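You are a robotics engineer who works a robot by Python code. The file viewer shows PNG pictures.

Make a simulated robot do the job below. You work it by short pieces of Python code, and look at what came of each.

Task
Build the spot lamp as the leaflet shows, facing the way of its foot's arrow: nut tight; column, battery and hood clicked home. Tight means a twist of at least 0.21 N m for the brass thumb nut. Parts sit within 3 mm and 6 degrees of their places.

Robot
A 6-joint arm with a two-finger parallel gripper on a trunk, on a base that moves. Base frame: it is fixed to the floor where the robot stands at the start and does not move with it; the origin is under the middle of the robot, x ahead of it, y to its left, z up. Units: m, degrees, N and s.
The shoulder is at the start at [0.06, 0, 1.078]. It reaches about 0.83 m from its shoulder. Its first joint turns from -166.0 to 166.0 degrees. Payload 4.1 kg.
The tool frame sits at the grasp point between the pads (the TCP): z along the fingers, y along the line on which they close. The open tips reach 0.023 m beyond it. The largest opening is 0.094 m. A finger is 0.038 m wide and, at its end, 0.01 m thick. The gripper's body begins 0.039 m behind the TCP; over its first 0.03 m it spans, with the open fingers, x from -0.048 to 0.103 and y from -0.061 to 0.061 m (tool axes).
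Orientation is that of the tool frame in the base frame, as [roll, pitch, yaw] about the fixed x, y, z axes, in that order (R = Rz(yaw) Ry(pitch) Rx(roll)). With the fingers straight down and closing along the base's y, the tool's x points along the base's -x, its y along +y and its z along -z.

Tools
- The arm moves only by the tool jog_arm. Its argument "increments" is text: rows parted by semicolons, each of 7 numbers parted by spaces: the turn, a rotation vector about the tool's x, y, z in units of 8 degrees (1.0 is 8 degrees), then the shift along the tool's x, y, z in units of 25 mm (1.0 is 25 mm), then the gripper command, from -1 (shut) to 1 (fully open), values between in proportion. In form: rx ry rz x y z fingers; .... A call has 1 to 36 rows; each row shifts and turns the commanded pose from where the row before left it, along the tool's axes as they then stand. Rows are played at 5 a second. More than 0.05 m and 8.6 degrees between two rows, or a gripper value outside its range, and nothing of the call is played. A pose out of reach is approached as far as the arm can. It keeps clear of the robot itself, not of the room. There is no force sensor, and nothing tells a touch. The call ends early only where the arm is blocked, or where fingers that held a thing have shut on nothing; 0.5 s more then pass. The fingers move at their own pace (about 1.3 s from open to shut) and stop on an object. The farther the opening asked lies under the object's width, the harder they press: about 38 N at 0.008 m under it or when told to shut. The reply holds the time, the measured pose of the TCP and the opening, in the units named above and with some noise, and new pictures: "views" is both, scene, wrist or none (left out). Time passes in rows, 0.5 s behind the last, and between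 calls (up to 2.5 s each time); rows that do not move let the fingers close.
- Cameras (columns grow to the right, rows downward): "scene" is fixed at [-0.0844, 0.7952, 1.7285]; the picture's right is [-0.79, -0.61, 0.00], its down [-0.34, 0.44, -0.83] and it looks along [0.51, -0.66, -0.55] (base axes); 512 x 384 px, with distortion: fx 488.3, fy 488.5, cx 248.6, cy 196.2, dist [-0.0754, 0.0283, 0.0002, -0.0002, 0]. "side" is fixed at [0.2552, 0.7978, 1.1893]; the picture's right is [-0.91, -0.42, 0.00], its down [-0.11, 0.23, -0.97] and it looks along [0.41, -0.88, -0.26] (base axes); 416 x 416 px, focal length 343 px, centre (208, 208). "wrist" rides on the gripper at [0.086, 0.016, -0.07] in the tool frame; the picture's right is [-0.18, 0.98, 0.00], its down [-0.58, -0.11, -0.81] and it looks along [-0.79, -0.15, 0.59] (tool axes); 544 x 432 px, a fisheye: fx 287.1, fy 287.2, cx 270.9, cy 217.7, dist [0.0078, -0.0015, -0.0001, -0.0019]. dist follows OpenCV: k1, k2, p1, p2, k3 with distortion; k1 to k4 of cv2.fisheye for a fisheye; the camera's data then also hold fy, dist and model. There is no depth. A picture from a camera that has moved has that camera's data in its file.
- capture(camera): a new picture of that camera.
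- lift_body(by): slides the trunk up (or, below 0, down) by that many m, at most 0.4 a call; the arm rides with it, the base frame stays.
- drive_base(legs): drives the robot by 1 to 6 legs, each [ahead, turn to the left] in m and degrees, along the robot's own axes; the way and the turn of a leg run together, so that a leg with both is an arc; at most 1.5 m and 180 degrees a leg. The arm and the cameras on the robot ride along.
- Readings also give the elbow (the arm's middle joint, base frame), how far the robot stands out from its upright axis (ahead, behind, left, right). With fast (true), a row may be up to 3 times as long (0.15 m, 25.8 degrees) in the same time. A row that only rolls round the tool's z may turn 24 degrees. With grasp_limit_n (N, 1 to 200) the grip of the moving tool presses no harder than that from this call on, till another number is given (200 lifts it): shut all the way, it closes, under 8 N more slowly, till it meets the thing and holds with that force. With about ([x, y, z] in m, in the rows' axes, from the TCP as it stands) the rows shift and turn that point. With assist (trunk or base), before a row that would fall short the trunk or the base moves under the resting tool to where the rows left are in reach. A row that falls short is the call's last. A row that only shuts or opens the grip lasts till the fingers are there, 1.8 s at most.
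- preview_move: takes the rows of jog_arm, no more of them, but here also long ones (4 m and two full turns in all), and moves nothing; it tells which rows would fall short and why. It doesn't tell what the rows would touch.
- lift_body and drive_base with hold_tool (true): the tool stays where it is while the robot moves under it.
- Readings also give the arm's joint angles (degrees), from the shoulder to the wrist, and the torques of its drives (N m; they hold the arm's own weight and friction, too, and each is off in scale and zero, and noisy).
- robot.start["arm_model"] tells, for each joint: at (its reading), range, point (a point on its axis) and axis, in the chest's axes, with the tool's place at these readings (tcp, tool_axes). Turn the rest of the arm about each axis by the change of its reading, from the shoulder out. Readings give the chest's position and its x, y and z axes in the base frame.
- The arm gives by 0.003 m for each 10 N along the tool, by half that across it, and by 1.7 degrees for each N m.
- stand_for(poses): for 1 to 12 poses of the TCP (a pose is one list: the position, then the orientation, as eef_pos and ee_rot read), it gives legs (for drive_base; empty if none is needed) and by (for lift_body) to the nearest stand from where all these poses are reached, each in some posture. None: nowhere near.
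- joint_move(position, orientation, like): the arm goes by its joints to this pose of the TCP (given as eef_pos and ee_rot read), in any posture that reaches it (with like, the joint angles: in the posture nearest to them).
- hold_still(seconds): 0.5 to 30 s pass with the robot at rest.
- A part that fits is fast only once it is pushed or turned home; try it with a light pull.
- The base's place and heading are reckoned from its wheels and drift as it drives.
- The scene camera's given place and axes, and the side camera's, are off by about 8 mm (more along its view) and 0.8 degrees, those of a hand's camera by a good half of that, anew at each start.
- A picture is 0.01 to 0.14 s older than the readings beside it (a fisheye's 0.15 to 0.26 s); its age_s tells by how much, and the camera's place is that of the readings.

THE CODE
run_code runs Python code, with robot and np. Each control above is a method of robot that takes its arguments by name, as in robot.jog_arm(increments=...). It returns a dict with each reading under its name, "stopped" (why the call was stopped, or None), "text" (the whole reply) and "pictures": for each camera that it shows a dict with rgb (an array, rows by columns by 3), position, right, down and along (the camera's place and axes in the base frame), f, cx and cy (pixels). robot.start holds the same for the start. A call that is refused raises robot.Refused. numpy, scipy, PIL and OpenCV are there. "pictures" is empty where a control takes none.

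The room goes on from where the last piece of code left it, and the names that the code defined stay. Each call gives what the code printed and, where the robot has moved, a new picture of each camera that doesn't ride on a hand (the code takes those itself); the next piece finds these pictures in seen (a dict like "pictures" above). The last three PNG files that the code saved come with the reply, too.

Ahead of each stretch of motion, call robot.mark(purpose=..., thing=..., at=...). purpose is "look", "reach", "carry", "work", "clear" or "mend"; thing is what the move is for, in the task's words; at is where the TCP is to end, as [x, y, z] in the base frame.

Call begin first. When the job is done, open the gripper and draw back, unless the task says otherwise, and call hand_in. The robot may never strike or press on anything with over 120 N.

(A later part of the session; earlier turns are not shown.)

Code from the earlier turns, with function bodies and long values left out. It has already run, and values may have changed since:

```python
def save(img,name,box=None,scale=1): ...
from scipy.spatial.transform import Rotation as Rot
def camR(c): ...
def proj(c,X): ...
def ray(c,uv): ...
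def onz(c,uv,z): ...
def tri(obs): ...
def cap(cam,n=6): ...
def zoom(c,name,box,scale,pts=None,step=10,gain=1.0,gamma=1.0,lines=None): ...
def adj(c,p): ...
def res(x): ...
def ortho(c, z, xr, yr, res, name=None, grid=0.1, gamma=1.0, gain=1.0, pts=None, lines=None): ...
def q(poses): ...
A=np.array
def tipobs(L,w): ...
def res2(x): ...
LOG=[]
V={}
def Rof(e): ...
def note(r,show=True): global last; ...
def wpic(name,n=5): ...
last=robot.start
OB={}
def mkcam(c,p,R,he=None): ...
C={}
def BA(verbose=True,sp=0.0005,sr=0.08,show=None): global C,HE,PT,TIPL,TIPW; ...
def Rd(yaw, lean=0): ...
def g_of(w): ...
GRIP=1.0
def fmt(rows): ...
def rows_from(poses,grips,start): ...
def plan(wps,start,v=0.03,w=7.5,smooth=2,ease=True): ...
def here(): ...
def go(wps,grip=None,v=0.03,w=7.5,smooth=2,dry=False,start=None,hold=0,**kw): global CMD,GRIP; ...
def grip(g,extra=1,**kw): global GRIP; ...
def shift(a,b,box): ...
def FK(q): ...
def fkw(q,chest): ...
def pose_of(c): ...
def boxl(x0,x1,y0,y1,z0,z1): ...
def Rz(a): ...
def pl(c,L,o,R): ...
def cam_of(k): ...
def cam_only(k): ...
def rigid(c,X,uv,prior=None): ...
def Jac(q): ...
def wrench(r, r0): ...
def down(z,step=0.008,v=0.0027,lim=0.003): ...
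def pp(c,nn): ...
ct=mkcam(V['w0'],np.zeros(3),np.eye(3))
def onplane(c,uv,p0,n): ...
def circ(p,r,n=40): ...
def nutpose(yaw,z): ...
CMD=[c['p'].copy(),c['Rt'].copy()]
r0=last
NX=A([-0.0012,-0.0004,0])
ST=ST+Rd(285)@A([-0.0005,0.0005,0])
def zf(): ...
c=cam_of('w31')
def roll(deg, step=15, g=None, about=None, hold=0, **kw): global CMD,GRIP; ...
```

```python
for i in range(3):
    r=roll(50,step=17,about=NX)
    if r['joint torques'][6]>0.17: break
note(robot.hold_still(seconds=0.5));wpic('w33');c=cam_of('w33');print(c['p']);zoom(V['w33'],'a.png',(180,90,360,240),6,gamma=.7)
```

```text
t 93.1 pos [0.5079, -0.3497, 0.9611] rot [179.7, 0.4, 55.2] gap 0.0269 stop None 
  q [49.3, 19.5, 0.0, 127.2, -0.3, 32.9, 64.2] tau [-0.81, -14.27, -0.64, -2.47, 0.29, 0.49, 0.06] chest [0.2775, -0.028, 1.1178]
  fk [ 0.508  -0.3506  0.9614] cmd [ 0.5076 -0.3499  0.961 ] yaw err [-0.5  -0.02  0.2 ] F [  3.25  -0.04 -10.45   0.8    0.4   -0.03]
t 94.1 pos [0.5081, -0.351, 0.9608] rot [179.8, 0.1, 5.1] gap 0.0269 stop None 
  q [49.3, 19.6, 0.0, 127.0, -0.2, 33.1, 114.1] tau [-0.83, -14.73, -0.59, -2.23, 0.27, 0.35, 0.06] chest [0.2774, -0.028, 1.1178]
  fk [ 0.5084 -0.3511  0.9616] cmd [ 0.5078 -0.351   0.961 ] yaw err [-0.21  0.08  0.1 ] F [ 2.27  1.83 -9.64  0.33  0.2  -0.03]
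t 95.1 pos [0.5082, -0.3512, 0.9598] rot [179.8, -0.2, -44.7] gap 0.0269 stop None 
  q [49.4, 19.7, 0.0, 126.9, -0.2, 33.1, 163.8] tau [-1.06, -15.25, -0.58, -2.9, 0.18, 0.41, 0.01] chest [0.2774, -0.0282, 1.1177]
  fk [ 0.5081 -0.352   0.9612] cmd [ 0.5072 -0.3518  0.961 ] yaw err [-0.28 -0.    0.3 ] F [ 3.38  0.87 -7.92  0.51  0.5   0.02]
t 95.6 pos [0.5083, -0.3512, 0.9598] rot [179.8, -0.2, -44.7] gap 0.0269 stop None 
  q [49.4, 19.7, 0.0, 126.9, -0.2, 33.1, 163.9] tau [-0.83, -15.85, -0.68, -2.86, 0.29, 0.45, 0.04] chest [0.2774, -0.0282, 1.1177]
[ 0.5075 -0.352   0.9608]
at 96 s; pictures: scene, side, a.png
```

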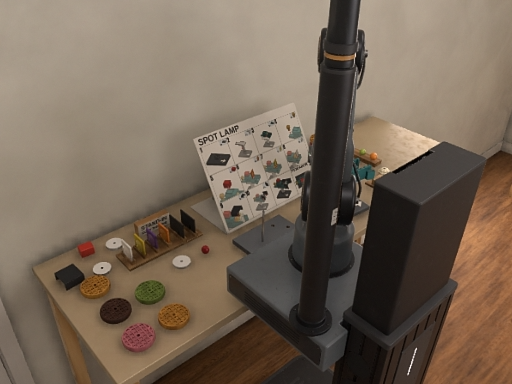

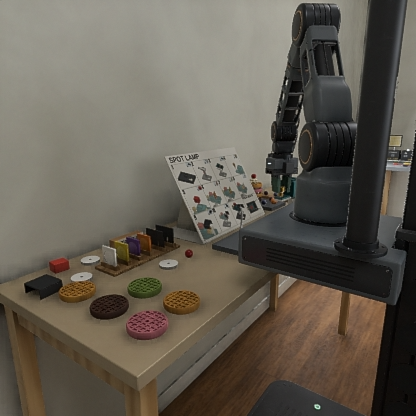

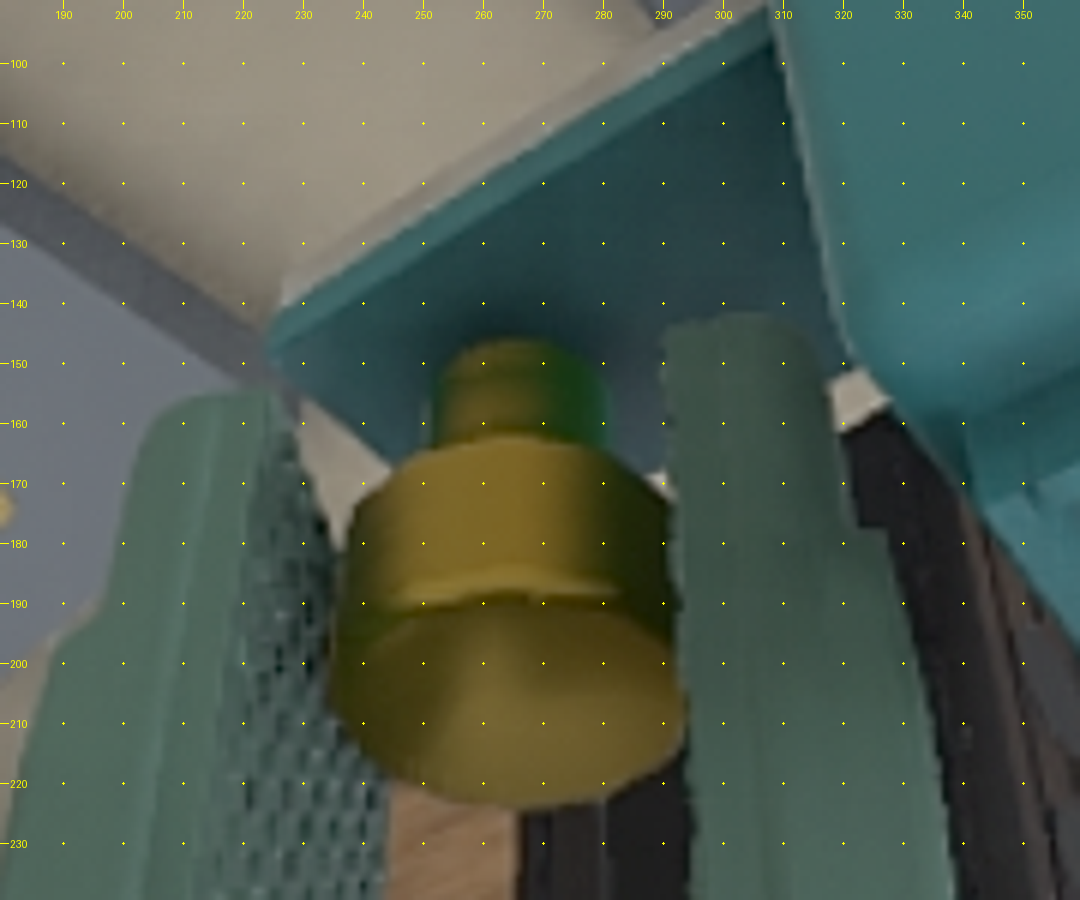

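```python
ST[:2]=[0.5064,-0.3509];NX=np.zeros(3)
def rewind(z,deg=330):
    R=CMD[1];go([(A([ST[0],ST[1],z]),R)],smooth=0,grip=g_of(0.036),hold=2)
    if last['finger_gap']<0.033: grip(g_of(0.036),extra=0)
    roll(-deg,step=23.6);grip(-1,extra=0)
def stroke(n=6,d=55):
    for i in range(n):
        r=roll(d,step=18.5)
        if r['joint torques'][6]>0.15: return True
    return False
rewind(0.9598);tight=stroke();print(tight)
```

```text
t 96.2 pos [0.5055, -0.3496, 0.9587] rot [179.8, -0.3, -45.2] gap 0.0357 stop None 
  q [49.4, 19.8, 0.0, 127.4, -0.2, 32.6, 164.3] tau [0.23, -17.29, -0.63, -4.81, -0.03, -0.08, 0.02] chest [0.2776, -0.0279, 1.1177]
  err mm [-0.9  1.3 -1.1] deg [-0.35 -0.07 -0.2 ]
t 99.5 pos [0.5057, -0.3492, 0.9592] rot [-179.8, 0.1, -74.9] gap 0.0357 stop None 
  q [49.5, 19.8, 0.0, 127.2, 0.3, 33.0, -166.6] tau [0.07, -17.31, -0.58, -4.87, -0.09, -0.1, 0.06] chest [0.2775, -0.0278, 1.1177]
  fk [ 0.5073 -0.3495  0.9595] cmd [ 0.5064 -0.3509  0.9598] yaw err [ 0.15 -0.17  0.1 ] F [ 1.62 -2.25 -3.47  0.35  0.44 -0.03]
t 100.5 pos [0.5056, -0.3493, 0.9591] rot [-179.8, 0.1, -74.9] gap 0.027 stop None 
  q [49.6, 19.8, 0.0, 127.2, 0.4, 33.0, -166.7] tau [0.61, -17.81, -0.57, -4.5, 0.07, -0.11, -0.01] chest [0.2776, -0.0279, 1.1177]
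t 101.5 pos [0.5074, -0.3497, 0.9587] rot [-179.7, 0.0, -130.3] gap 0.027 stop None 
  q [49.4, 19.8, 0.0, 127.3, 0.3, 32.6, -111.0] tau [0.7, -16.55, -0.57, -3.36, -0.26, 0.54, 0.07] chest [0.2779, -0.0281, 1.1177]
  fk [ 0.5085 -0.3499  0.9591] cmd [ 0.5064 -0.3509  0.9598] yaw err [-0.19 -0.23 -0.3 ] F [-1.31 -0.55 -3.97  0.45  0.51 -0.04]
t 102.6 pos [0.5089, -0.3494, 0.9598] rot [-179.8, 0.2, 174.7] gap 0.027 stop None 
  q [49.4, 20.0, 0.0, 127.0, 0.2, 32.7, -55.9] tau [1.57, -17.14, -0.62, -2.75, -0.53, 0.7, 0.06] chest [0.2782, -0.028, 1.1177]
  fk [ 0.5093 -0.3512  0.959 ] cmd [ 0.5064 -0.3509  0.9598] yaw err [-0.22 -0.18 -0.3 ] F [-5.07  1.15 -2.    0.06  0.35 -0.03]
t 103.6 pos [0.5082, -0.3529, 0.9586] rot [179.9, 0.5, 119.7] gap 0.027 stop None 
  q [49.5, 19.9, 0.0, 127.0, 0.2, 32.5, -1.1] tau [-0.01, -16.05, -0.63, -2.03, 0.27, 1.29, 0.02] chest [0.2778, -0.0285, 1.1177]
  fk [ 0.5088 -0.3528  0.9596] cmd [ 0.5064 -0.3509  0.9598] yaw err [-0.38 -0.34 -0.3 ] F [-0.99  2.69 -3.4   1.04 -0.    0.02]
t 104.5 pos [0.5053, -0.3521, 0.9576] rot [179.7, 0.6, 64.8] gap 0.027 stop None 
  q [49.5, 19.9, 0.0, 127.2, -0.5, 32.4, 54.4] tau [-1.54, -17.49, -0.66, -2.32, 0.68, 0.73, 0.02] chest [0.2772, -0.0285, 1.1177]
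  fk [ 0.5066 -0.3522  0.9589] cmd [ 0.5064 -0.3509  0.9598] yaw err [-0.67 -0.02 -0.2 ] F [ 1.4   7.32 -1.03  0.11 -0.5   0.02]
t 105.5 pos [0.5054, -0.3501, 0.9585] rot [179.6, -0.1, 10.0] gap 0.027 stop None 
  q [49.6, 19.9, 0.0, 127.2, -0.1, 32.6, 108.8] tau [-1.76, -17.95, -0.56, -3.35, 0.64, 0.25, 0.01] chest [0.2773, -0.0283, 1.1177]
  fk [ 0.5064 -0.3515  0.9589] cmd [ 0.5064 -0.3509  0.9598] yaw err [-0.38 -0.17 -0.  ] F [ 2.92  5.82 -1.   -0.08 -0.42  0.02]
t 106.7 pos [0.5052, -0.3507, 0.9596] rot [-180.0, -0.3, -45.1] gap 0.027 stop None 
  q [49.6, 19.9, 0.0, 127.3, 0.1, 32.5, 163.7] tau [0.42, -17.91, -0.63, -4.46, 0.13, -0.07, 0.02] chest [0.2776, -0.0279, 1.1177]
  fk [ 0.5068 -0.3505  0.9585] cmd [ 0.5064 -0.3509  0.9598] yaw err [-0.21 -0.21 -0.1 ] F [-0.69 -0.34 -1.84  0.26 -0.37  0.01]
False
at 107 s; pictures: scene, side
```

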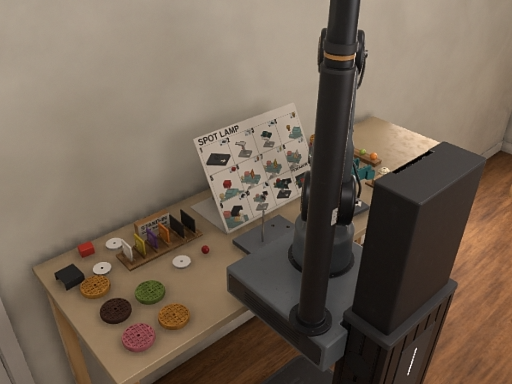

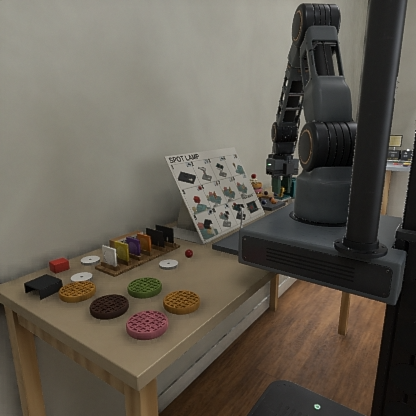

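```python
ST[:2]=[0.5069,-0.3524]
rewind(0.9586);tight=stroke();print(tight)
wpic('w34');zoom(V['w34'],'a.png',(180,90,360,240),6,gamma=.7)
```

```text
t 107.8 pos [0.507, -0.351, 0.9582] rot [-180.0, -0.2, -45.1] gap 0.0381 stop None 
  q [49.6, 20.1, 0.0, 126.9, 0.1, 32.8, 163.7] tau [0.29, -18.46, -0.55, -4.36, -0.04, -0.17, 0.01] chest [0.2776, -0.0279, 1.1177]
  err mm [ 0.1  1.4 -0.4] deg [-0.14 -0.14 -0.1 ]
t 111.1 pos [0.5083, -0.3501, 0.9576] rot [179.9, 0.0, -74.6] gap 0.0346 stop None 
  q [49.4, 20.3, 0.0, 126.7, 0.1, 33.0, -166.6] tau [0.2, -18.17, -0.62, -4.48, -0.04, -0.19, 0.03] chest [0.2776, -0.0279, 1.1177]
  fk [ 0.5088 -0.3516  0.9582] cmd [ 0.5069 -0.3524  0.9586] yaw err [-0.03  0.1   0.4 ] F [-0.44  0.57 -1.47 -0.16 -0.09 -0.  ]
t 112.1 pos [0.5068, -0.3504, 0.9575] rot [-179.9, 0.1, -75.1] gap 0.0267 stop None 
  q [49.4, 20.3, 0.0, 126.8, 0.0, 33.0, -166.0] tau [-1.46, -17.8, -0.54, -4.43, 0.25, -0.1, 0.05] chest [0.2773, -0.0281, 1.1177]
t 113.2 pos [0.5066, -0.3504, 0.9574] rot [-180.0, -0.1, -130.4] gap 0.0267 stop None 
  q [49.5, 20.3, 0.0, 126.9, -0.1, 32.8, -110.7] tau [-1.28, -18.16, -0.66, -4.24, 0.25, -0.07, 0.07] chest [0.2773, -0.0281, 1.1177]
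  fk [ 0.5073 -0.3515  0.9575] cmd [ 0.5069 -0.3524  0.9586] yaw err [-0.08  0.06 -0.4 ] F [ 2.98  3.23 -1.19 -0.3   0.16 -0.04]
t 114.2 pos [0.5065, -0.3502, 0.9572] rot [179.9, 0.2, 175.1] gap 0.0267 stop None 
  q [49.6, 20.3, 0.0, 127.0, 0.3, 32.7, -56.6] tau [0.52, -17.36, -0.6, -4.53, 0.13, -0.13, 0.08] chest [0.2776, -0.0279, 1.1177]
  fk [ 0.5074 -0.3509  0.9571] cmd [ 0.5069 -0.3524  0.9586] yaw err [ 0.08 -0.21  0.1 ] F [-0.13 -1.59 -3.49  0.39 -0.22 -0.05]
t 115.4 pos [0.5067, -0.3501, 0.9571] rot [-180.0, -0.2, 119.8] gap 0.0267 stop None 
  q [49.5, 20.4, 0.0, 126.7, -0.1, 33.0, -0.9] tau [0.04, -18.12, -0.58, -5.84, 0.07, -0.51, 0.08] chest [0.2774, -0.0277, 1.1177]
  fk [ 0.5077 -0.3517  0.9576] cmd [ 0.5069 -0.3524  0.9586] yaw err [ 0.17  0.1  -0.2 ] F [ 2.3  -3.19 -2.29  0.28  0.13 -0.05]
t 116.8 pos [0.5068, -0.3502, 0.957] rot [-180.0, 0.0, 65.0] gap 0.0267 stop None 
  q [49.5, 20.3, 0.0, 126.9, 0.0, 32.8, 53.7] tau [0.31, -22.0, -0.66, -5.67, -0.02, -0.12, 0.0] chest [0.2777, -0.0281, 1.1177]
  fk [ 0.5078 -0.3514  0.9575] cmd [ 0.5069 -0.3524  0.9586] yaw err [0. 0. 0.] F [-2.69  3.83  9.33 -0.64 -0.53  0.03]
t 117.8 pos [0.5056, -0.3506, 0.9572] rot [-179.9, 0.0, 10.0] gap 0.0267 stop None 
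  q [49.4, 20.4, 0.0, 126.8, -0.1, 32.9, 109.1] tau [-1.21, -21.5, -0.56, -5.86, 0.29, -0.23, 0.06] chest [0.2774, -0.0283, 1.1177]
  fk [ 0.508  -0.3515  0.9573] cmd [ 0.5069 -0.3524  0.9586] yaw err [0.1  0.02 0.  ] F [ 1.99  4.54  7.68 -0.63 -0.17 -0.03]
t 118.8 pos [0.5055, -0.3506, 0.9572] rot [179.9, -0.2, -45.0] gap 0.0268 stop None 
  q [49.5, 20.3, 0.0, 127.0, -0.2, 32.6, 164.1] tau [0.12, -21.51, -0.63, -6.06, 0.08, -0.22, 0.0] chest [0.2777, -0.0281, 1.1177]
  fk [ 0.5074 -0.3514  0.9571] cmd [ 0.5069 -0.3524  0.9586] yaw err [-0.21 -0.07 -0.  ] F [-1.08  2.02  7.79 -0.31 -0.46  0.03]
False
at 119 s; pictures: scene, side, a.png
```

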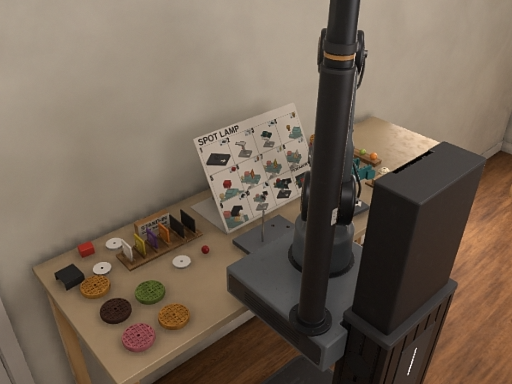

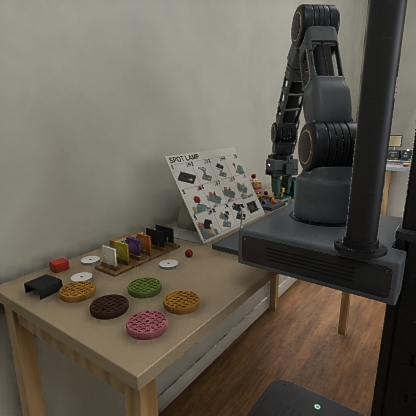

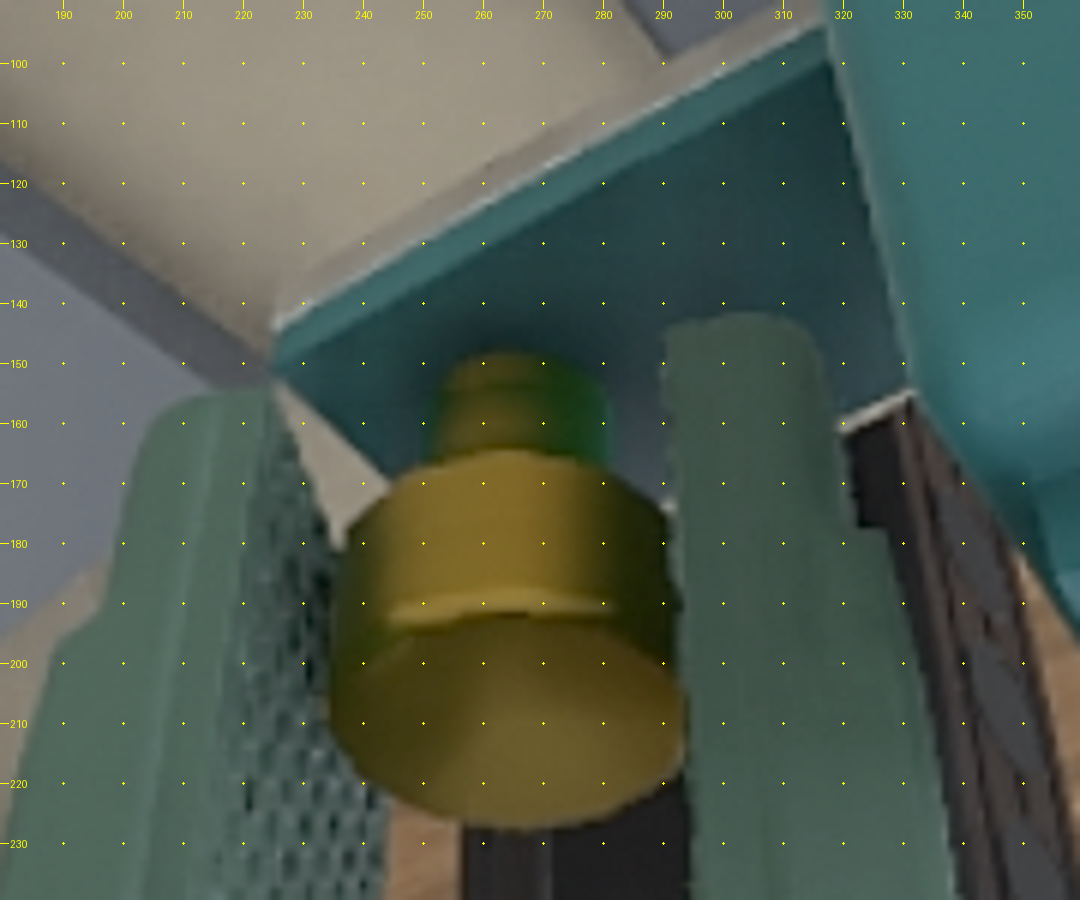

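```python
def nutgap(e1,e2,vb,x0=-0.0008):
    from scipy.optimize import brentq
    def f(z):
        a,b=onz(ct,e1,z)[:2],onz(ct,e2,z)[:2];d=(b-a)/np.linalg.norm(b-a);q=A([x0,-.0004])-a;return abs(d[0]*q[1]-d[1]*q[0])-.016
    zt=brentq(f,.025,.05);zn=brentq(lambda z:np.linalg.norm(onz(ct,(265,vb),z)[:2]-[x0,-.0004])-.0075,.025,.044)
    return zt,zn,zt-zn
print(nutgap((224,149.5),(309,97.5),146),nutgap((225,152.3),(318,99.5),148))
ST[:2]=[0.5063,-0.3522]
rewind(0.9572);tight=stroke(n=9,d=330/9);print(tight)
wpic('w35');zoom(V['w35'],'a.png',(180,90,360,240),6,gamma=.7)
```

```text
(0.040346898501853086, 0.0386393781963712, 0.0017075203054818869) (0.03675470391311941, 0.03711877889154725, -0.0003640749784278377)
t 120.4 pos [0.5051, -0.3504, 0.9567] rot [179.9, -0.2, -45.0] gap 0.0358 stop None 
  q [49.5, 20.4, 0.0, 127.0, -0.2, 32.5, 164.1] tau [0.3, -17.74, -0.62, -4.47, -0.03, -0.2, 0.01] chest [0.2776, -0.028, 1.1177]
  err mm [-1.2  1.8 -0.5] deg [-0.21 -0.07 -0.  ]
t 123.6 pos [0.5058, -0.3511, 0.9577] rot [179.9, 0.1, -74.8] gap 0.0358 stop None 
  q [49.5, 20.5, 0.0, 126.6, -0.1, 33.1, -166.2] tau [0.26, -18.32, -0.61, -4.46, 0.01, -0.21, 0.06] chest [0.2776, -0.0279, 1.1177]
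  fk [ 0.5079 -0.352   0.9574] cmd [ 0.5063 -0.3522  0.9572] yaw err [0.07 0.12 0.2 ] F [-0.72  0.91 -1.12 -0.22 -0.19 -0.03]
t 124.8 pos [0.5055, -0.3511, 0.9575] rot [180.0, -0.4, -74.8] gap 0.0272 stop None 
  q [49.5, 20.3, 0.0, 127.0, -0.1, 32.4, -166.3] tau [0.2, -18.07, -0.66, -4.29, -0.06, -0.05, 0.04] chest [0.2776, -0.0278, 1.1178]
t 125.7 pos [0.5068, -0.3506, 0.9578] rot [-179.8, 0.1, -111.8] gap 0.0272 stop None 
  q [49.7, 20.4, 0.0, 126.8, 0.4, 32.8, -129.9] tau [0.11, -17.3, -0.65, -4.63, -0.02, -0.07, 0.03] chest [0.2776, -0.0279, 1.1177]
  fk [ 0.5074 -0.3519  0.9573] cmd [ 0.5063 -0.3522  0.9572] yaw err [ 0.02 -0.22 -0.13] F [ 1.04 -1.62 -3.45  0.35  0.19  0.  ]
t 126.5 pos [0.5065, -0.3503, 0.9577] rot [-179.9, 0.0, -148.6] gap 0.0272 stop None 
  q [49.6, 20.3, 0.0, 127.0, 0.1, 32.6, -92.8] tau [0.1, -18.26, -0.59, -4.42, 0.01, -0.17, 0.03] chest [0.2775, -0.0279, 1.1177]
  fk [ 0.5071 -0.3513  0.9571] cmd [ 0.5063 -0.3522  0.9572] yaw err [-0.09 -0.05 -0.27] F [-0.38  1.04 -1.18 -0.18 -0.15 -0.  ]
t 127.5 pos [0.5064, -0.3493, 0.9567] rot [179.9, 0.0, 174.9] gap 0.0272 stop None 
  q [49.6, 20.4, 0.0, 126.9, 0.1, 32.8, -56.4] tau [-0.37, -17.97, -0.66, -5.71, 0.0, -0.52, 0.06] chest [0.2774, -0.0277, 1.1177]
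  fk [ 0.507  -0.351   0.9569] cmd [ 0.5063 -0.3522  0.9572] yaw err [ 0.1  -0.01 -0.1 ] F [ 3.18 -2.52 -2.76  0.11  0.37 -0.03]
t 128.3 pos [0.5065, -0.3489, 0.9566] rot [180.0, 0.2, 138.1] gap 0.0272 stop None 
  q [49.6, 20.3, 0.0, 127.0, 0.1, 32.6, -19.5] tau [0.09, -20.39, -0.68, -6.06, 0.09, -0.64, 0.06] chest [0.2775, -0.0278, 1.1177]
  fk [ 0.5071 -0.3512  0.9571] cmd [ 0.5063 -0.3522  0.9572] yaw err [-0.13 -0.15 -0.23] F [ 0.03  0.54  3.53 -0.46 -0.39 -0.03]
t 129.0 pos [0.5069, -0.3488, 0.9565] rot [-180.0, -0.2, 102.0] gap 0.0272 stop None 
  q [49.5, 20.5, 0.0, 126.8, 0.1, 32.9, 16.8] tau [0.05, -19.56, -0.65, -6.4, 0.15, -0.5, 0.04] chest [0.2775, -0.0278, 1.1177]
  fk [ 0.5077 -0.3509  0.9566] cmd [ 0.5063 -0.3522  0.9572] yaw err [0.2  0.04 0.33] F [ 1.66 -2.3   1.73  0.23 -0.16 -0.01]
t 130.2 pos [0.5081, -0.3503, 0.9556] rot [-180.0, 0.0, 65.3] gap 0.0272 stop None 
  q [49.5, 20.4, 0.0, 127.0, 0.1, 32.7, 53.7] tau [0.29, -20.24, -0.52, -5.27, -0.07, -0.25, -0.04] chest [0.2777, -0.028, 1.1177]
  fk [ 0.5076 -0.3506  0.9565] cmd [ 0.5063 -0.3522  0.9572] yaw err [0.  0.  0.3] F [-1.67  1.86  4.12 -0.42 -0.38  0.07]
t 131.1 pos [0.5083, -0.3506, 0.9555] rot [-180.0, -0.2, 28.1] gap 0.0272 stop None 
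  q [49.6, 20.4, 0.0, 126.9, 0.4, 32.7, 90.5] tau [1.86, -19.66, -0.62, -5.5, -0.24, -0.27, 0.07] chest [0.2779, -0.0278, 1.1177]
  fk [ 0.508  -0.3511  0.9569] cmd [ 0.5063 -0.3522  0.9572] yaw err [ 0.09 -0.18 -0.23] F [-4.27 -1.93  2.52  0.   -0.42 -0.04]
t 131.9 pos [0.5073, -0.3509, 0.9559] rot [179.9, -0.3, -8.5] gap 0.0272 stop None 
  q [49.5, 20.4, 0.0, 126.9, 0.4, 32.5, 127.0] tau [0.41, -19.4, -0.6, -5.4, -0.06, -0.24, 0.08] chest [0.2777, -0.0279, 1.1177]
  fk [ 0.5087 -0.3514  0.9569] cmd [ 0.5063 -0.3522  0.9572] yaw err [-0.14 -0.28 -0.17] F [-0.54 -0.17  1.88 -0.13 -0.03 -0.05]
t 132.6 pos [0.5072, -0.3512, 0.9558] rot [179.9, -0.3, -45.1] gap 0.0272 stop None 
  q [49.5, 20.4, 0.0, 127.0, 0.2, 32.4, 163.7] tau [0.31, -19.17, -0.56, -5.5, -0.03, -0.19, 0.04] chest [0.2776, -0.028, 1.1177]
  fk [ 0.5081 -0.3513  0.9565] cmd [ 0.5063 -0.3522  0.9572] yaw err [-0.28 -0.14 -0.1 ] F [ 0.06 -0.92  1.42  0.1  -0.   -0.01]
False
at 133 s; pictures: scene, side, a.png
```

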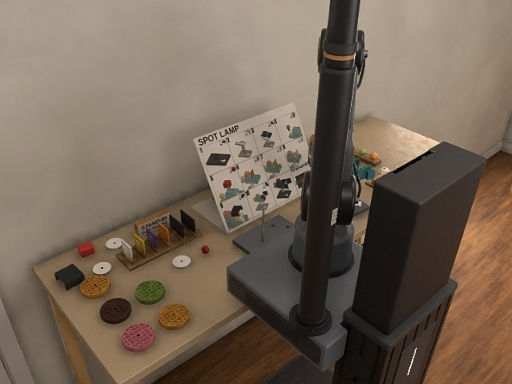

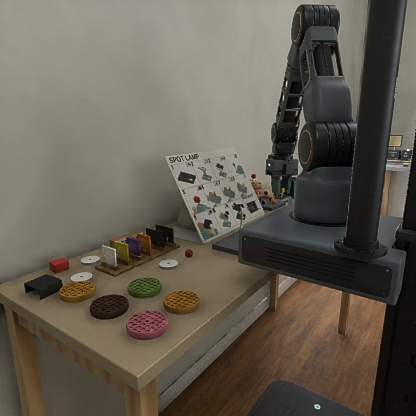

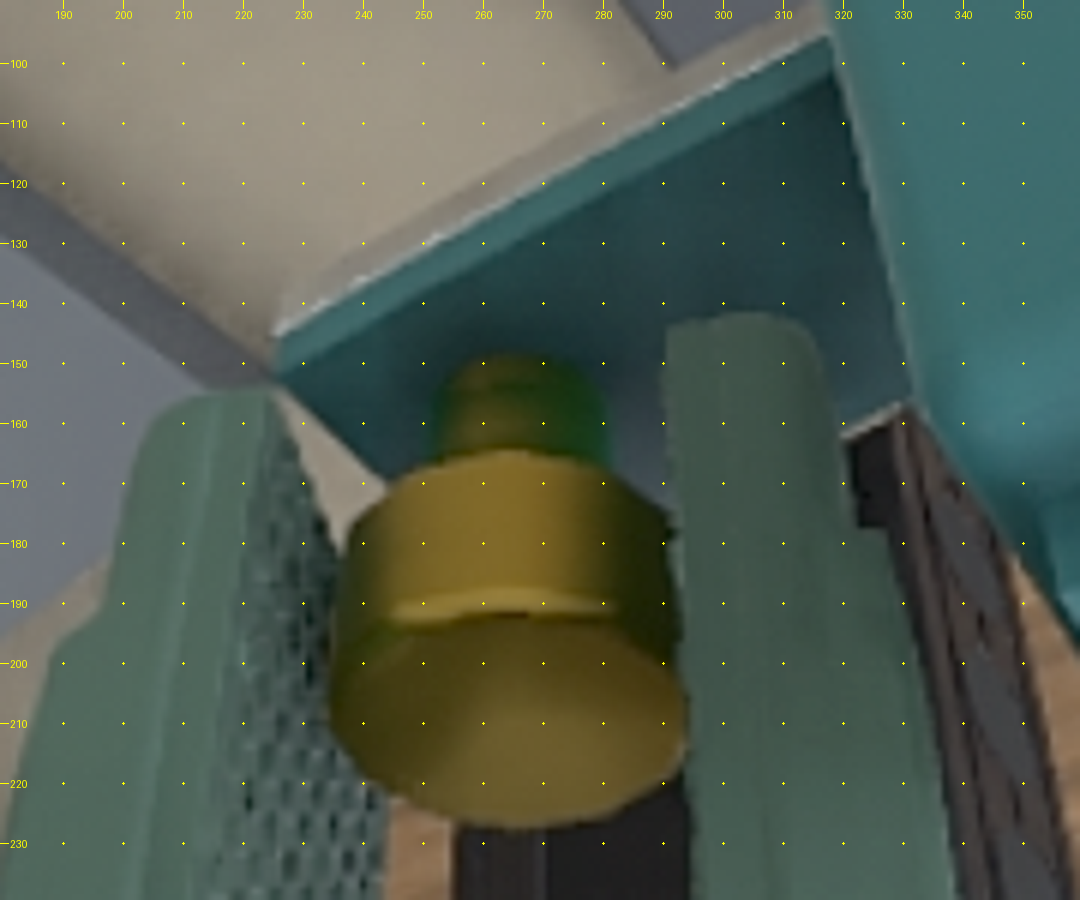

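```python
rewind(0.9563);tight=stroke(n=9,d=330/9);print(tight)
wpic('w36');zoom(V['w36'],'a.png',(180,90,360,240),6,gamma=.7)
```

```text
t 134.4 pos [0.5066, -0.3516, 0.9566] rot [179.9, -0.3, -45.1] gap 0.0359 stop None 
  q [49.6, 20.4, 0.0, 127.1, 0.2, 32.2, 163.7] tau [0.28, -17.57, -0.6, -4.44, -0.04, -0.21, 0.01] chest [0.2776, -0.0279, 1.1177]
  err mm [0.3 0.6 0.3] deg [-0.28 -0.14 -0.1 ]
t 137.7 pos [0.5067, -0.3516, 0.9564] rot [-179.7, -0.1, -74.7] gap 0.0359 stop None 
  q [49.6, 20.5, 0.0, 127.0, 0.3, 32.3, -166.9] tau [-0.07, -17.75, -0.54, -4.74, 0.0, -0.06, 0.05] chest [0.2776, -0.0279, 1.1177]
  fk [ 0.5077 -0.3514  0.9559] cmd [ 0.5063 -0.3522  0.9563] yaw err [-0.02 -0.32  0.3 ] F [ 1.26 -0.84 -2.2   0.22  0.23 -0.02]
t 139.2 pos [0.5066, -0.3516, 0.9563] rot [-179.8, -0.1, -75.1] gap 0.0271 stop None 
  q [49.6, 20.6, 0.0, 127.0, 0.4, 32.3, -166.6] tau [0.53, -18.02, -0.67, -4.49, -0.05, -0.15, 0.0] chest [0.2775, -0.0279, 1.1177]
t 140.0 pos [0.5067, -0.3516, 0.9562] rot [-179.8, -0.1, -111.7] gap 0.0271 stop None 
  q [49.5, 20.5, 0.0, 127.1, 0.2, 32.2, -129.6] tau [0.37, -17.81, -0.68, -4.47, -0.02, -0.11, -0.02] chest [0.2776, -0.0279, 1.1177]
  fk [ 0.5079 -0.3508  0.9555] cmd [ 0.5063 -0.3522  0.9563] yaw err [-0.17 -0.15 -0.03] F [-0.57 -0.48 -2.22  0.15 -0.18  0.05]
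t 140.9 pos [0.5066, -0.3506, 0.9553] rot [-179.9, 0.0, -148.4] gap 0.0271 stop None 
  q [49.4, 20.6, 0.0, 127.1, -0.2, 32.1, -92.6] tau [0.37, -17.61, -0.6, -4.51, -0.04, -0.09, 0.04] chest [0.2776, -0.0279, 1.1177]
  fk [ 0.5079 -0.3509  0.9549] cmd [ 0.5063 -0.3522  0.9563] yaw err [-0.09 -0.05 -0.07] F [-0.13 -0.93 -2.71  0.18  0.03 -0.01]
t 141.7 pos [0.5067, -0.3507, 0.9553] rot [-179.9, 0.1, 174.8] gap 0.0271 stop None 
  q [49.4, 20.6, 0.0, 127.1, 0.1, 32.2, -56.0] tau [-0.72, -17.8, -0.63, -4.21, 0.35, 0.03, 0.09] chest [0.2773, -0.0281, 1.1177]
  fk [ 0.5078 -0.3506  0.9549] cmd [ 0.5063 -0.3522  0.9563] yaw err [-0.11 -0.09 -0.2 ] F [ 2.04  1.79 -1.89  0.12 -0.1  -0.06]
t 142.6 pos [0.5073, -0.3522, 0.9548] rot [179.9, 0.3, 138.4] gap 0.0271 stop None 
  q [49.6, 20.6, 0.0, 126.9, 0.4, 32.2, -19.9] tau [0.1, -17.43, -0.52, -4.51, 0.17, 0.05, 0.11] chest [0.2776, -0.0279, 1.1178]
  fk [ 0.5082 -0.3521  0.9557] cmd [ 0.5063 -0.3522  0.9563] yaw err [-0.12 -0.29  0.07] F [ 0.99 -1.   -2.79  0.45  0.04 -0.08]
t 143.3 pos [0.507, -0.3524, 0.955] rot [-179.9, 0.3, 102.0] gap 0.0274 stop None 
  q [49.5, 20.6, 0.0, 126.9, -0.1, 32.2, 16.9] tau [0.23, -17.52, -0.59, -4.42, 0.2, -0.08, 0.14] chest [0.2775, -0.0279, 1.1177]
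  fk [ 0.5079 -0.3522  0.9556] cmd [ 0.5063 -0.3522  0.9563] yaw err [-0.31  0.04  0.33] F [ 0.4  -0.51 -2.93  0.26 -0.13 -0.11]
t 144.2 pos [0.507, -0.3499, 0.9549] rot [179.6, 0.1, 65.0] gap 0.0267 stop None 
  q [49.6, 20.5, 0.0, 127.1, 0.2, 32.2, 53.5] tau [0.8, -16.49, -0.62, -4.61, -0.12, -0.2, 0.13] chest [0.2777, -0.0276, 1.1178]
  fk [ 0.5074 -0.3508  0.9556] cmd [ 0.5063 -0.3522  0.9563] yaw err [-0.26 -0.32  0.  ] F [ 0.3  -3.71 -6.07  0.44  0.3  -0.1 ]
t 144.9 pos [0.5072, -0.3501, 0.9548] rot [179.8, 0.0, 28.5] gap 0.0272 stop None 
  q [49.4, 20.5, 0.0, 127.1, -0.1, 32.2, 90.4] tau [0.23, -17.89, -0.63, -4.28, 0.09, -0.05, 0.13] chest [0.2776, -0.028, 1.1177]
  fk [ 0.508  -0.3509  0.9555] cmd [ 0.5063 -0.3522  0.9563] yaw err [-0.18 -0.1   0.17] F [-0.23  0.59 -1.86 -0.   -0.06 -0.1 ]
t 146.0 pos [0.5072, -0.3503, 0.955] rot [180.0, -0.3, -8.2] gap 0.0269 stop None 
  q [49.6, 20.5, 0.0, 127.0, 0.4, 32.3, 126.7] tau [0.45, -17.79, -0.65, -4.42, 0.11, -0.11, 0.14] chest [0.2776, -0.0279, 1.1177]
  fk [ 0.5078 -0.3514  0.9559] cmd [ 0.5063 -0.3522  0.9563] yaw err [-0.04 -0.3   0.13] F [-0.44 -0.25 -2.28  0.1  -0.15 -0.11]
t 146.8 pos [0.5056, -0.3502, 0.9559] rot [179.9, -0.1, -44.9] gap 0.0271 stop None 
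  q [49.6, 20.4, 0.0, 127.2, 0.0, 32.3, 163.7] tau [0.39, -17.61, -0.62, -4.49, -0.05, -0.04, 0.15] chest [0.2776, -0.0279, 1.1177]
  fk [ 0.5066 -0.3506  0.9558] cmd [ 0.5063 -0.3522  0.9563] yaw err [-0.14 -0.    0.1 ] F [ 0.09 -0.82 -2.57  0.11  0.26 -0.12]
False
at 147 s; pictures: scene, side, a.png
```

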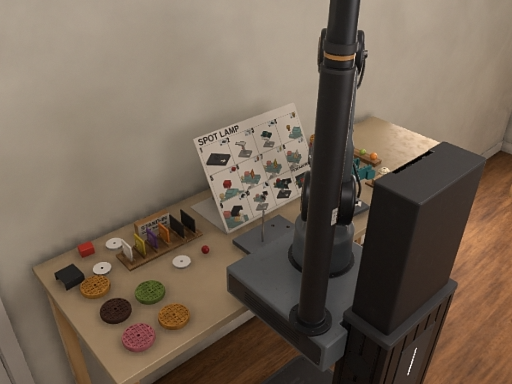

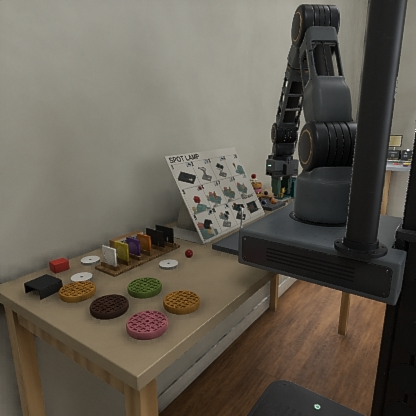

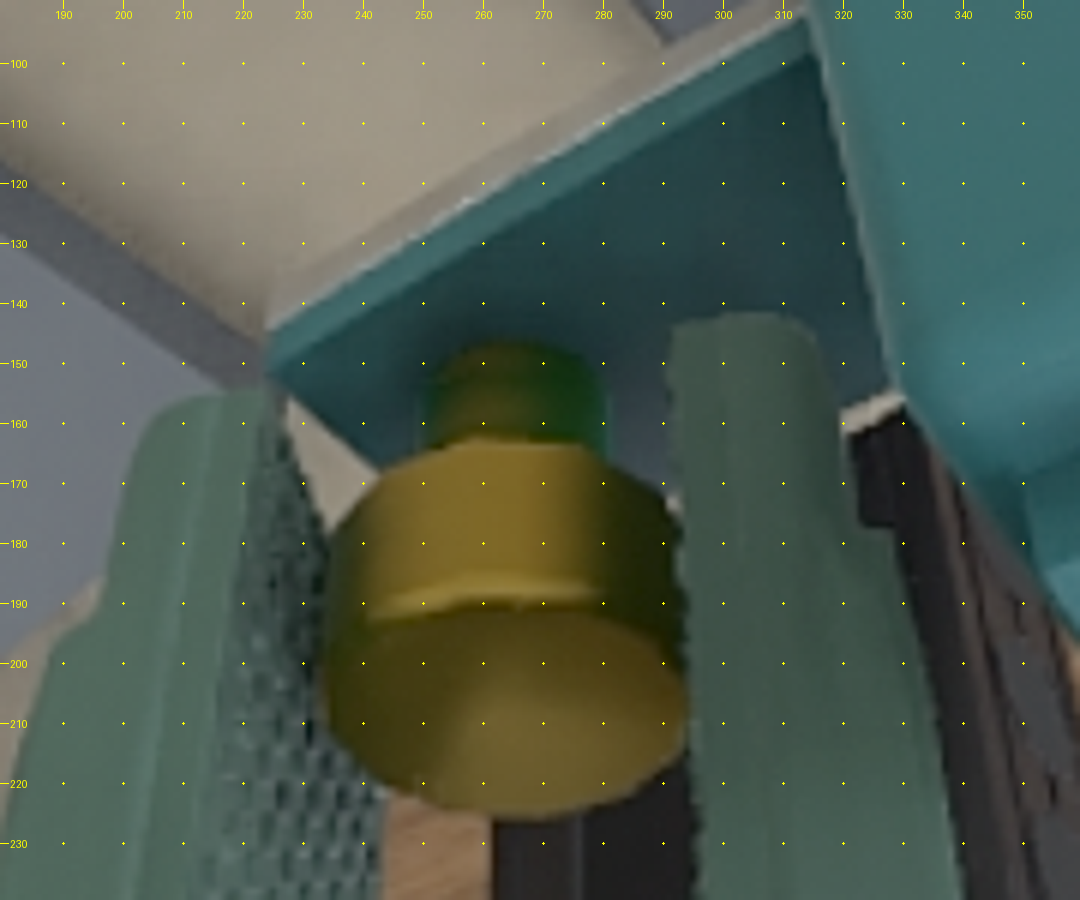

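```python
base=np.mean([l['joint torques'][6] for l in LOG if l['finger_gap']>0.034 and l['finger_gap']!=0.0639]);print('baseline',base)
go([(A([ST[0],ST[1],0.9555]),CMD[1])],smooth=0,grip=g_of(0.036),hold=2)
if last['finger_gap']<0.033: grip(g_of(0.036),extra=0)
roll(-280,step=23.6);grip(-1,extra=1,grasp_limit_n=200)
T=[]
for i in range(5):
    r=roll(12,step=6);T.append(round(r['joint torques'][6]-base,3))
    if T[-1]>0.32: break
print(T)
```

```text
baseline 0.024705882352941178
t 147.9 pos [0.5073, -0.3504, 0.954] rot [179.9, -0.1, -44.9] gap 0.036 stop None 
  q [49.7, 20.6, 0.0, 127.1, 0.0, 32.2, 163.5] tau [0.24, -18.21, -0.62, -4.52, -0.04, -0.15, 0.02] chest [0.2776, -0.0279, 1.1177]
  err mm [ 1.   1.8 -1.5] deg [-0.14 -0.    0.1 ]
t 150.7 pos [0.5075, -0.3504, 0.9554] rot [-179.7, 0.0, -124.7] gap 0.036 stop None 
  q [49.5, 20.7, 0.0, 127.0, 0.0, 32.3, -116.4] tau [-0.07, -17.68, -0.6, -4.56, -0.11, -0.21, 0.06] chest [0.2777, -0.028, 1.1177]
  fk [ 0.5076 -0.351   0.9547] cmd [ 0.5063 -0.3522  0.9555] yaw err [-0.17 -0.25  0.3 ] F [ 0.93 -0.18 -2.85 -0.13  0.3  -0.03]
t 151.9 pos [0.5074, -0.3503, 0.9553] rot [-179.7, 0.0, -124.7] gap 0.0262 stop None 
  q [49.5, 20.7, 0.0, 127.0, -0.1, 32.3, -116.3] tau [0.25, -18.14, -0.65, -4.69, 0.0, -0.17, 0.02] chest [0.2775, -0.0279, 1.1177]
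t 152.7 pos [0.5075, -0.3503, 0.9554] rot [-179.9, -0.2, -136.1] gap 0.0265 stop None 
  q [49.5, 20.7, 0.0, 127.0, -0.1, 32.3, -104.9] tau [0.54, -18.65, -0.65, -4.2, 0.27, -0.25, 0.36] chest [0.2775, -0.0279, 1.1177]
  fk [ 0.5073 -0.351   0.9547] cmd [ 0.5063 -0.3522  0.9555] yaw err [-0.21  0.08  0.9 ] F [-1.51  2.45 -0.37 -0.52 -0.36 -0.33]
[np.float64(0.335)]
at 153 s; pictures: scene, side
```

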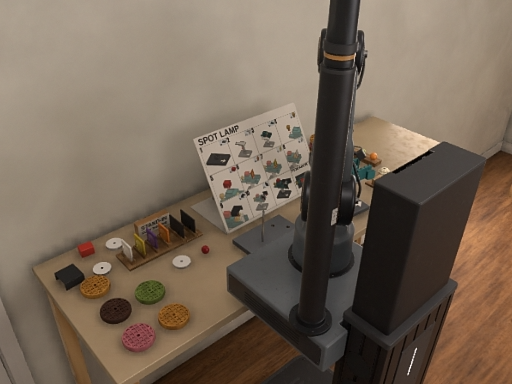

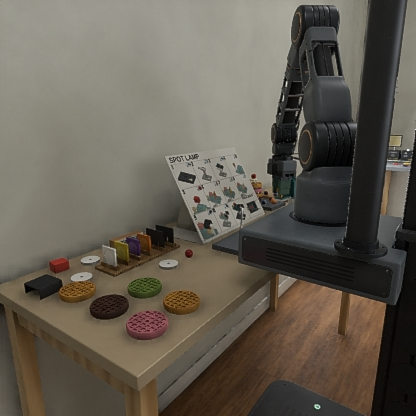

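```python
for i in range(2):
    r=note(robot.hold_still(seconds=0.5));print(r['joint torques'][6]-base)
wpic('w37');c=cam_of('w37');zoom(c,'a.png',(0,0,544,290),2.9,step=20,gamma=.8,pts=pp(c,['h1','h2','h3','foot_fl','foot_nl','k_br','k_bl','lf_br','lf_bl','cherry']))
zoom(C['S'],'b.png',(48,232,115,298),14,gamma=.6,step=5);zoom(C['D'],'c.png',(18,250,80,304),16,gamma=.6,step=5)
```

```text
t 153.2 pos [0.5074, -0.3503, 0.9554] rot [-180.0, 0.0, -136.4] gap 0.0265 stop None 
  q [49.5, 20.7, 0.0, 127.0, -0.1, 32.3, -104.7] tau [0.62, -17.61, -0.58, -4.51, 0.23, -0.05, 0.3] chest [0.2776, -0.0279, 1.1177]
0.2752941176470588
t 153.7 pos [0.5074, -0.3503, 0.9554] rot [-179.9, -0.2, -136.4] gap 0.0265 stop None 
  q [49.5, 20.7, 0.0, 127.0, -0.1, 32.3, -104.6] tau [0.49, -17.65, -0.62, -4.56, 0.15, -0.01, 0.26] chest [0.2776, -0.0279, 1.1177]
0.23529411764705882
at 154 s; pictures: scene, side, a.png, b.png, c.png
```

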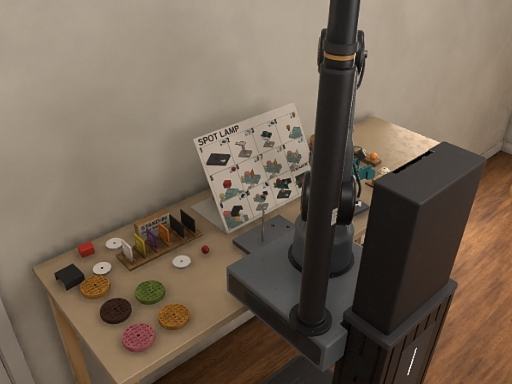

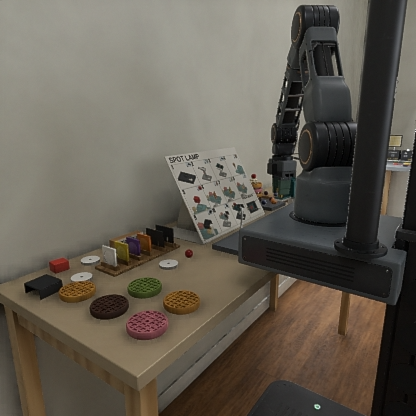

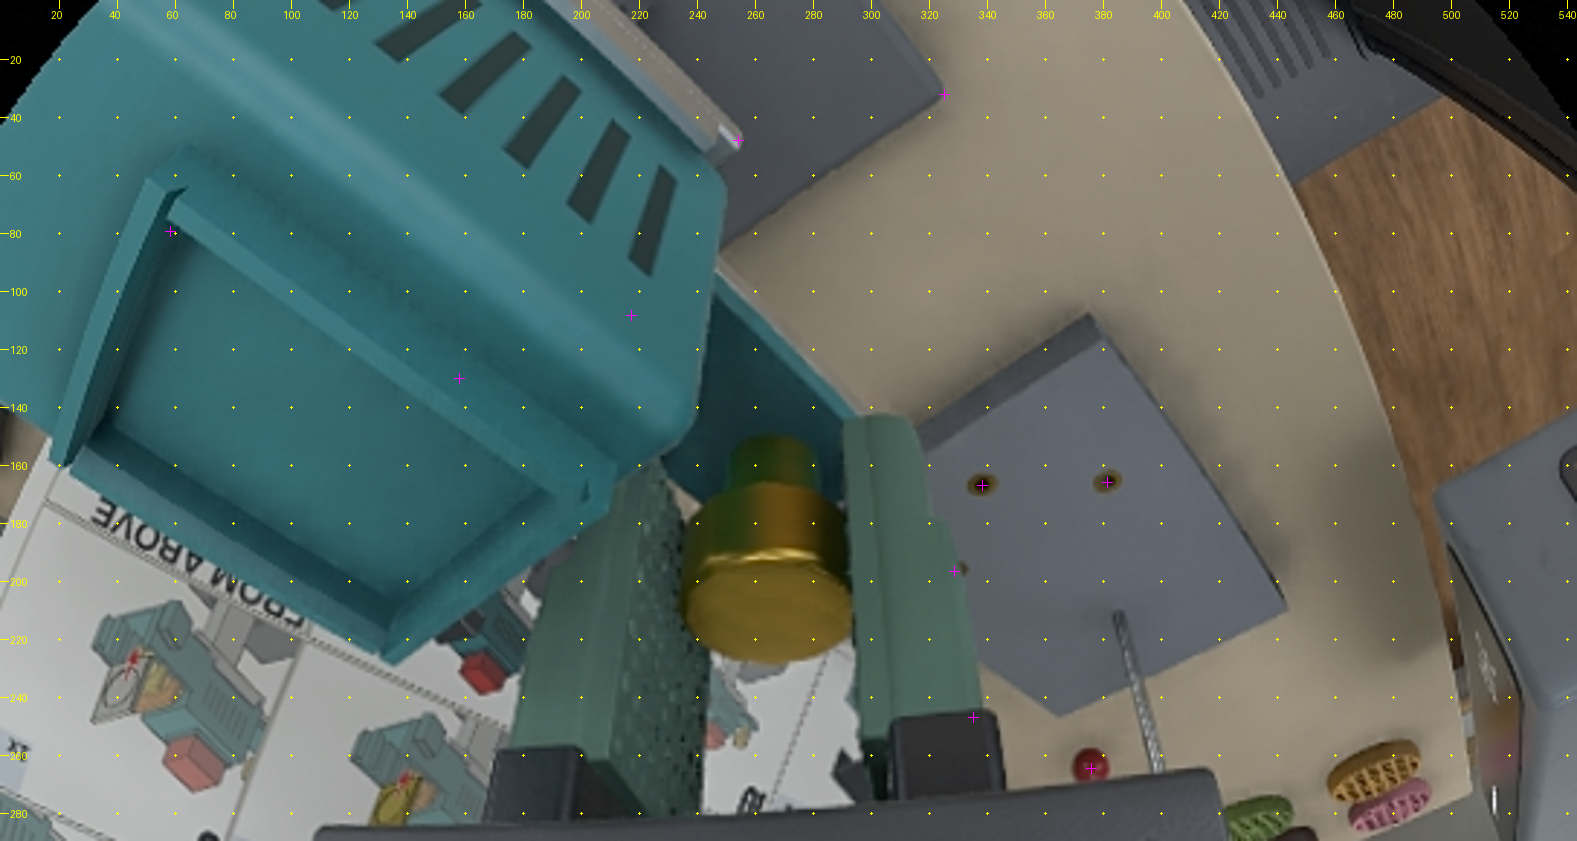

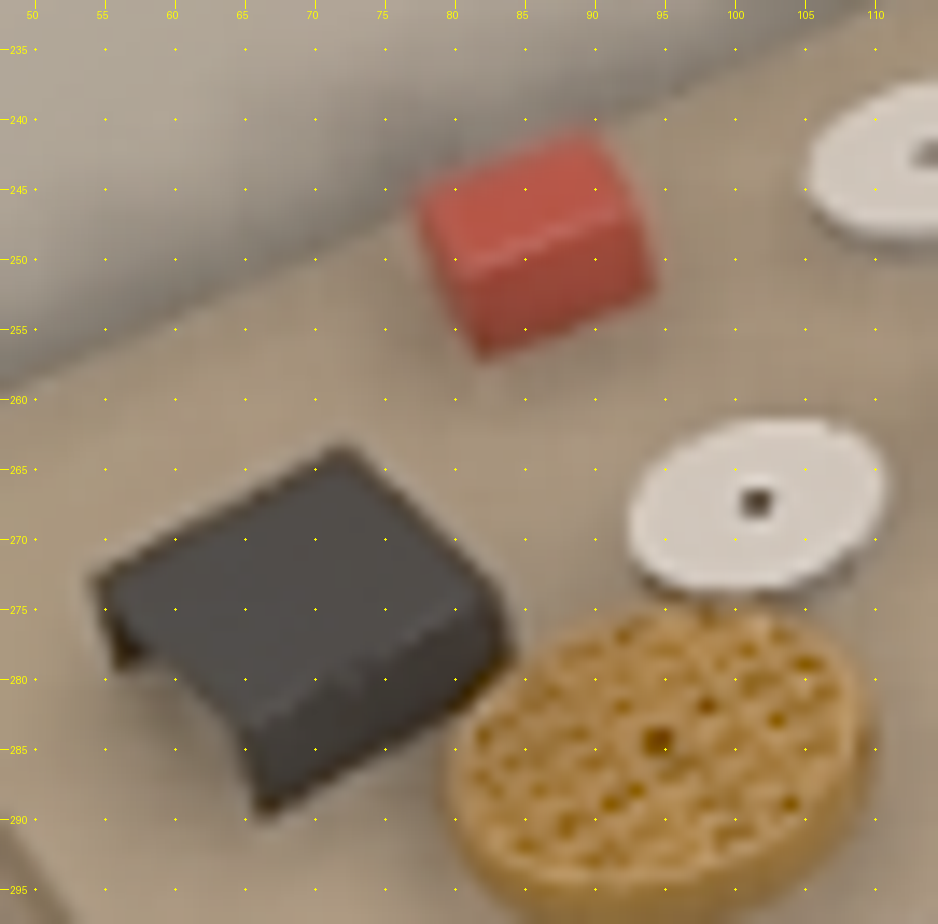

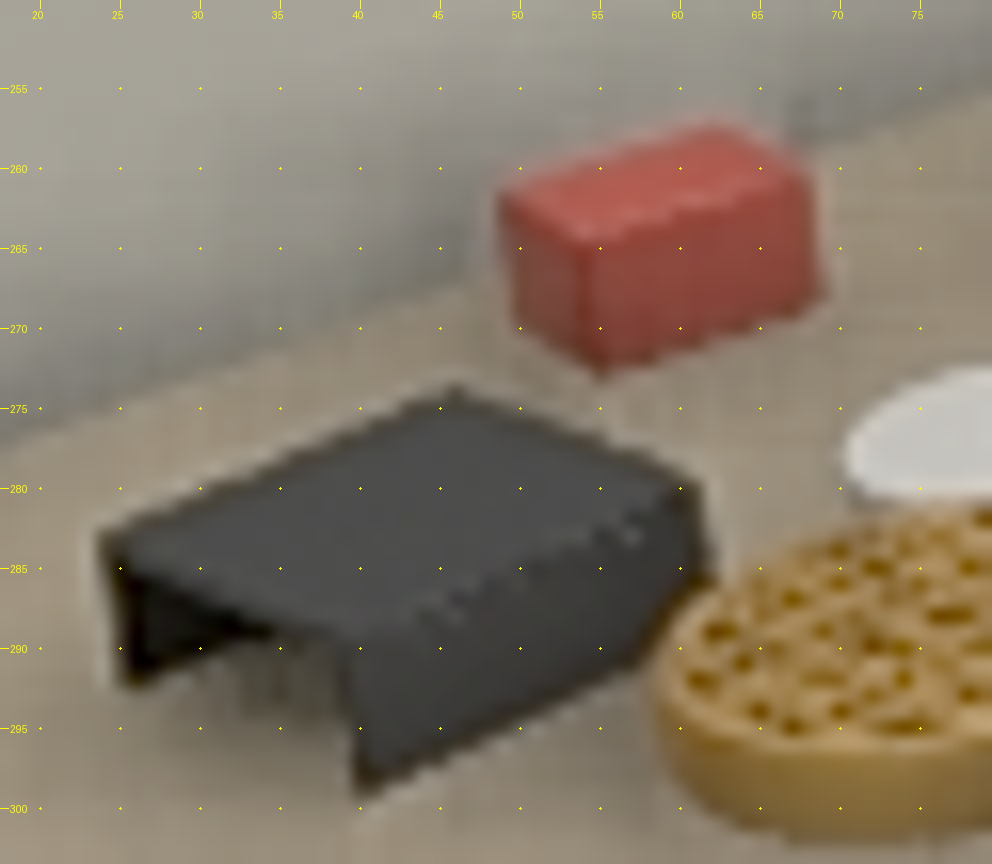

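```python
OB['S'].update({'B_fl':(76.7,245),'B_fr':(89.7,240.3),'B_nr':(93.3,246.5),'B_nl':(80.3,251.3)})
OB['D'].update({'B_fl':(48.3,261.2),'B_fr':(62.7,256.8),'B_nr':(68.3,260),'B_nl':(54.2,264.5)})
B=A([tri([(C[k],A(OB[k][n])) for k in 'SD'])[0] for n in('B_fl','B_fr','B_nr','B_nl')]);d=B[0]+B[3]-B[1]-B[2]
byaw=np.degrees(np.arctan2(d[1],d[0]));bc=B.mean(0);print(B,bc,byaw,np.linalg.norm(d)/2)
Rb=Rd(byaw+90,18);pb=bc+A([0,0,0.006]);pre=pb-Rb[:,2]*0.075
robot.mark(purpose='clear',thing='brass thumb nut',at=[0.5063,-0.3522,1.03])
grip(g_of(0.038),extra=0)
way=[((ST[0],ST[1],1.025),None,0.02),((0.63,-0.17,1.04),Rd(200,5)),((0.75,0.06,0.98),Rd(172,10))]
go(way+[(pre,Rb),(pb,Rb)],dry=True)
```

```text
[[0.9762 0.2165 0.8241]
 [0.9646 0.1796 0.8239]
 [0.9317 0.1919 0.8253]
 [0.9421 0.2285 0.8261]] [0.9536 0.2041 0.8249] 73.34625871782308 0.03840068835277152
t 154.5 pos [0.5074, -0.3503, 0.9553] rot [-179.9, -0.1, -137.1] gap 0.0386 stop None 
  q [49.5, 20.7, 0.0, 127.0, -0.1, 32.3, -104.1] tau [0.24, -17.98, -0.7, -4.47, -0.05, -0.13, 0.05] chest [0.2776, -0.0279, 1.1177]
33 every row is in reach
at 155 s; pictures: scene, side
```

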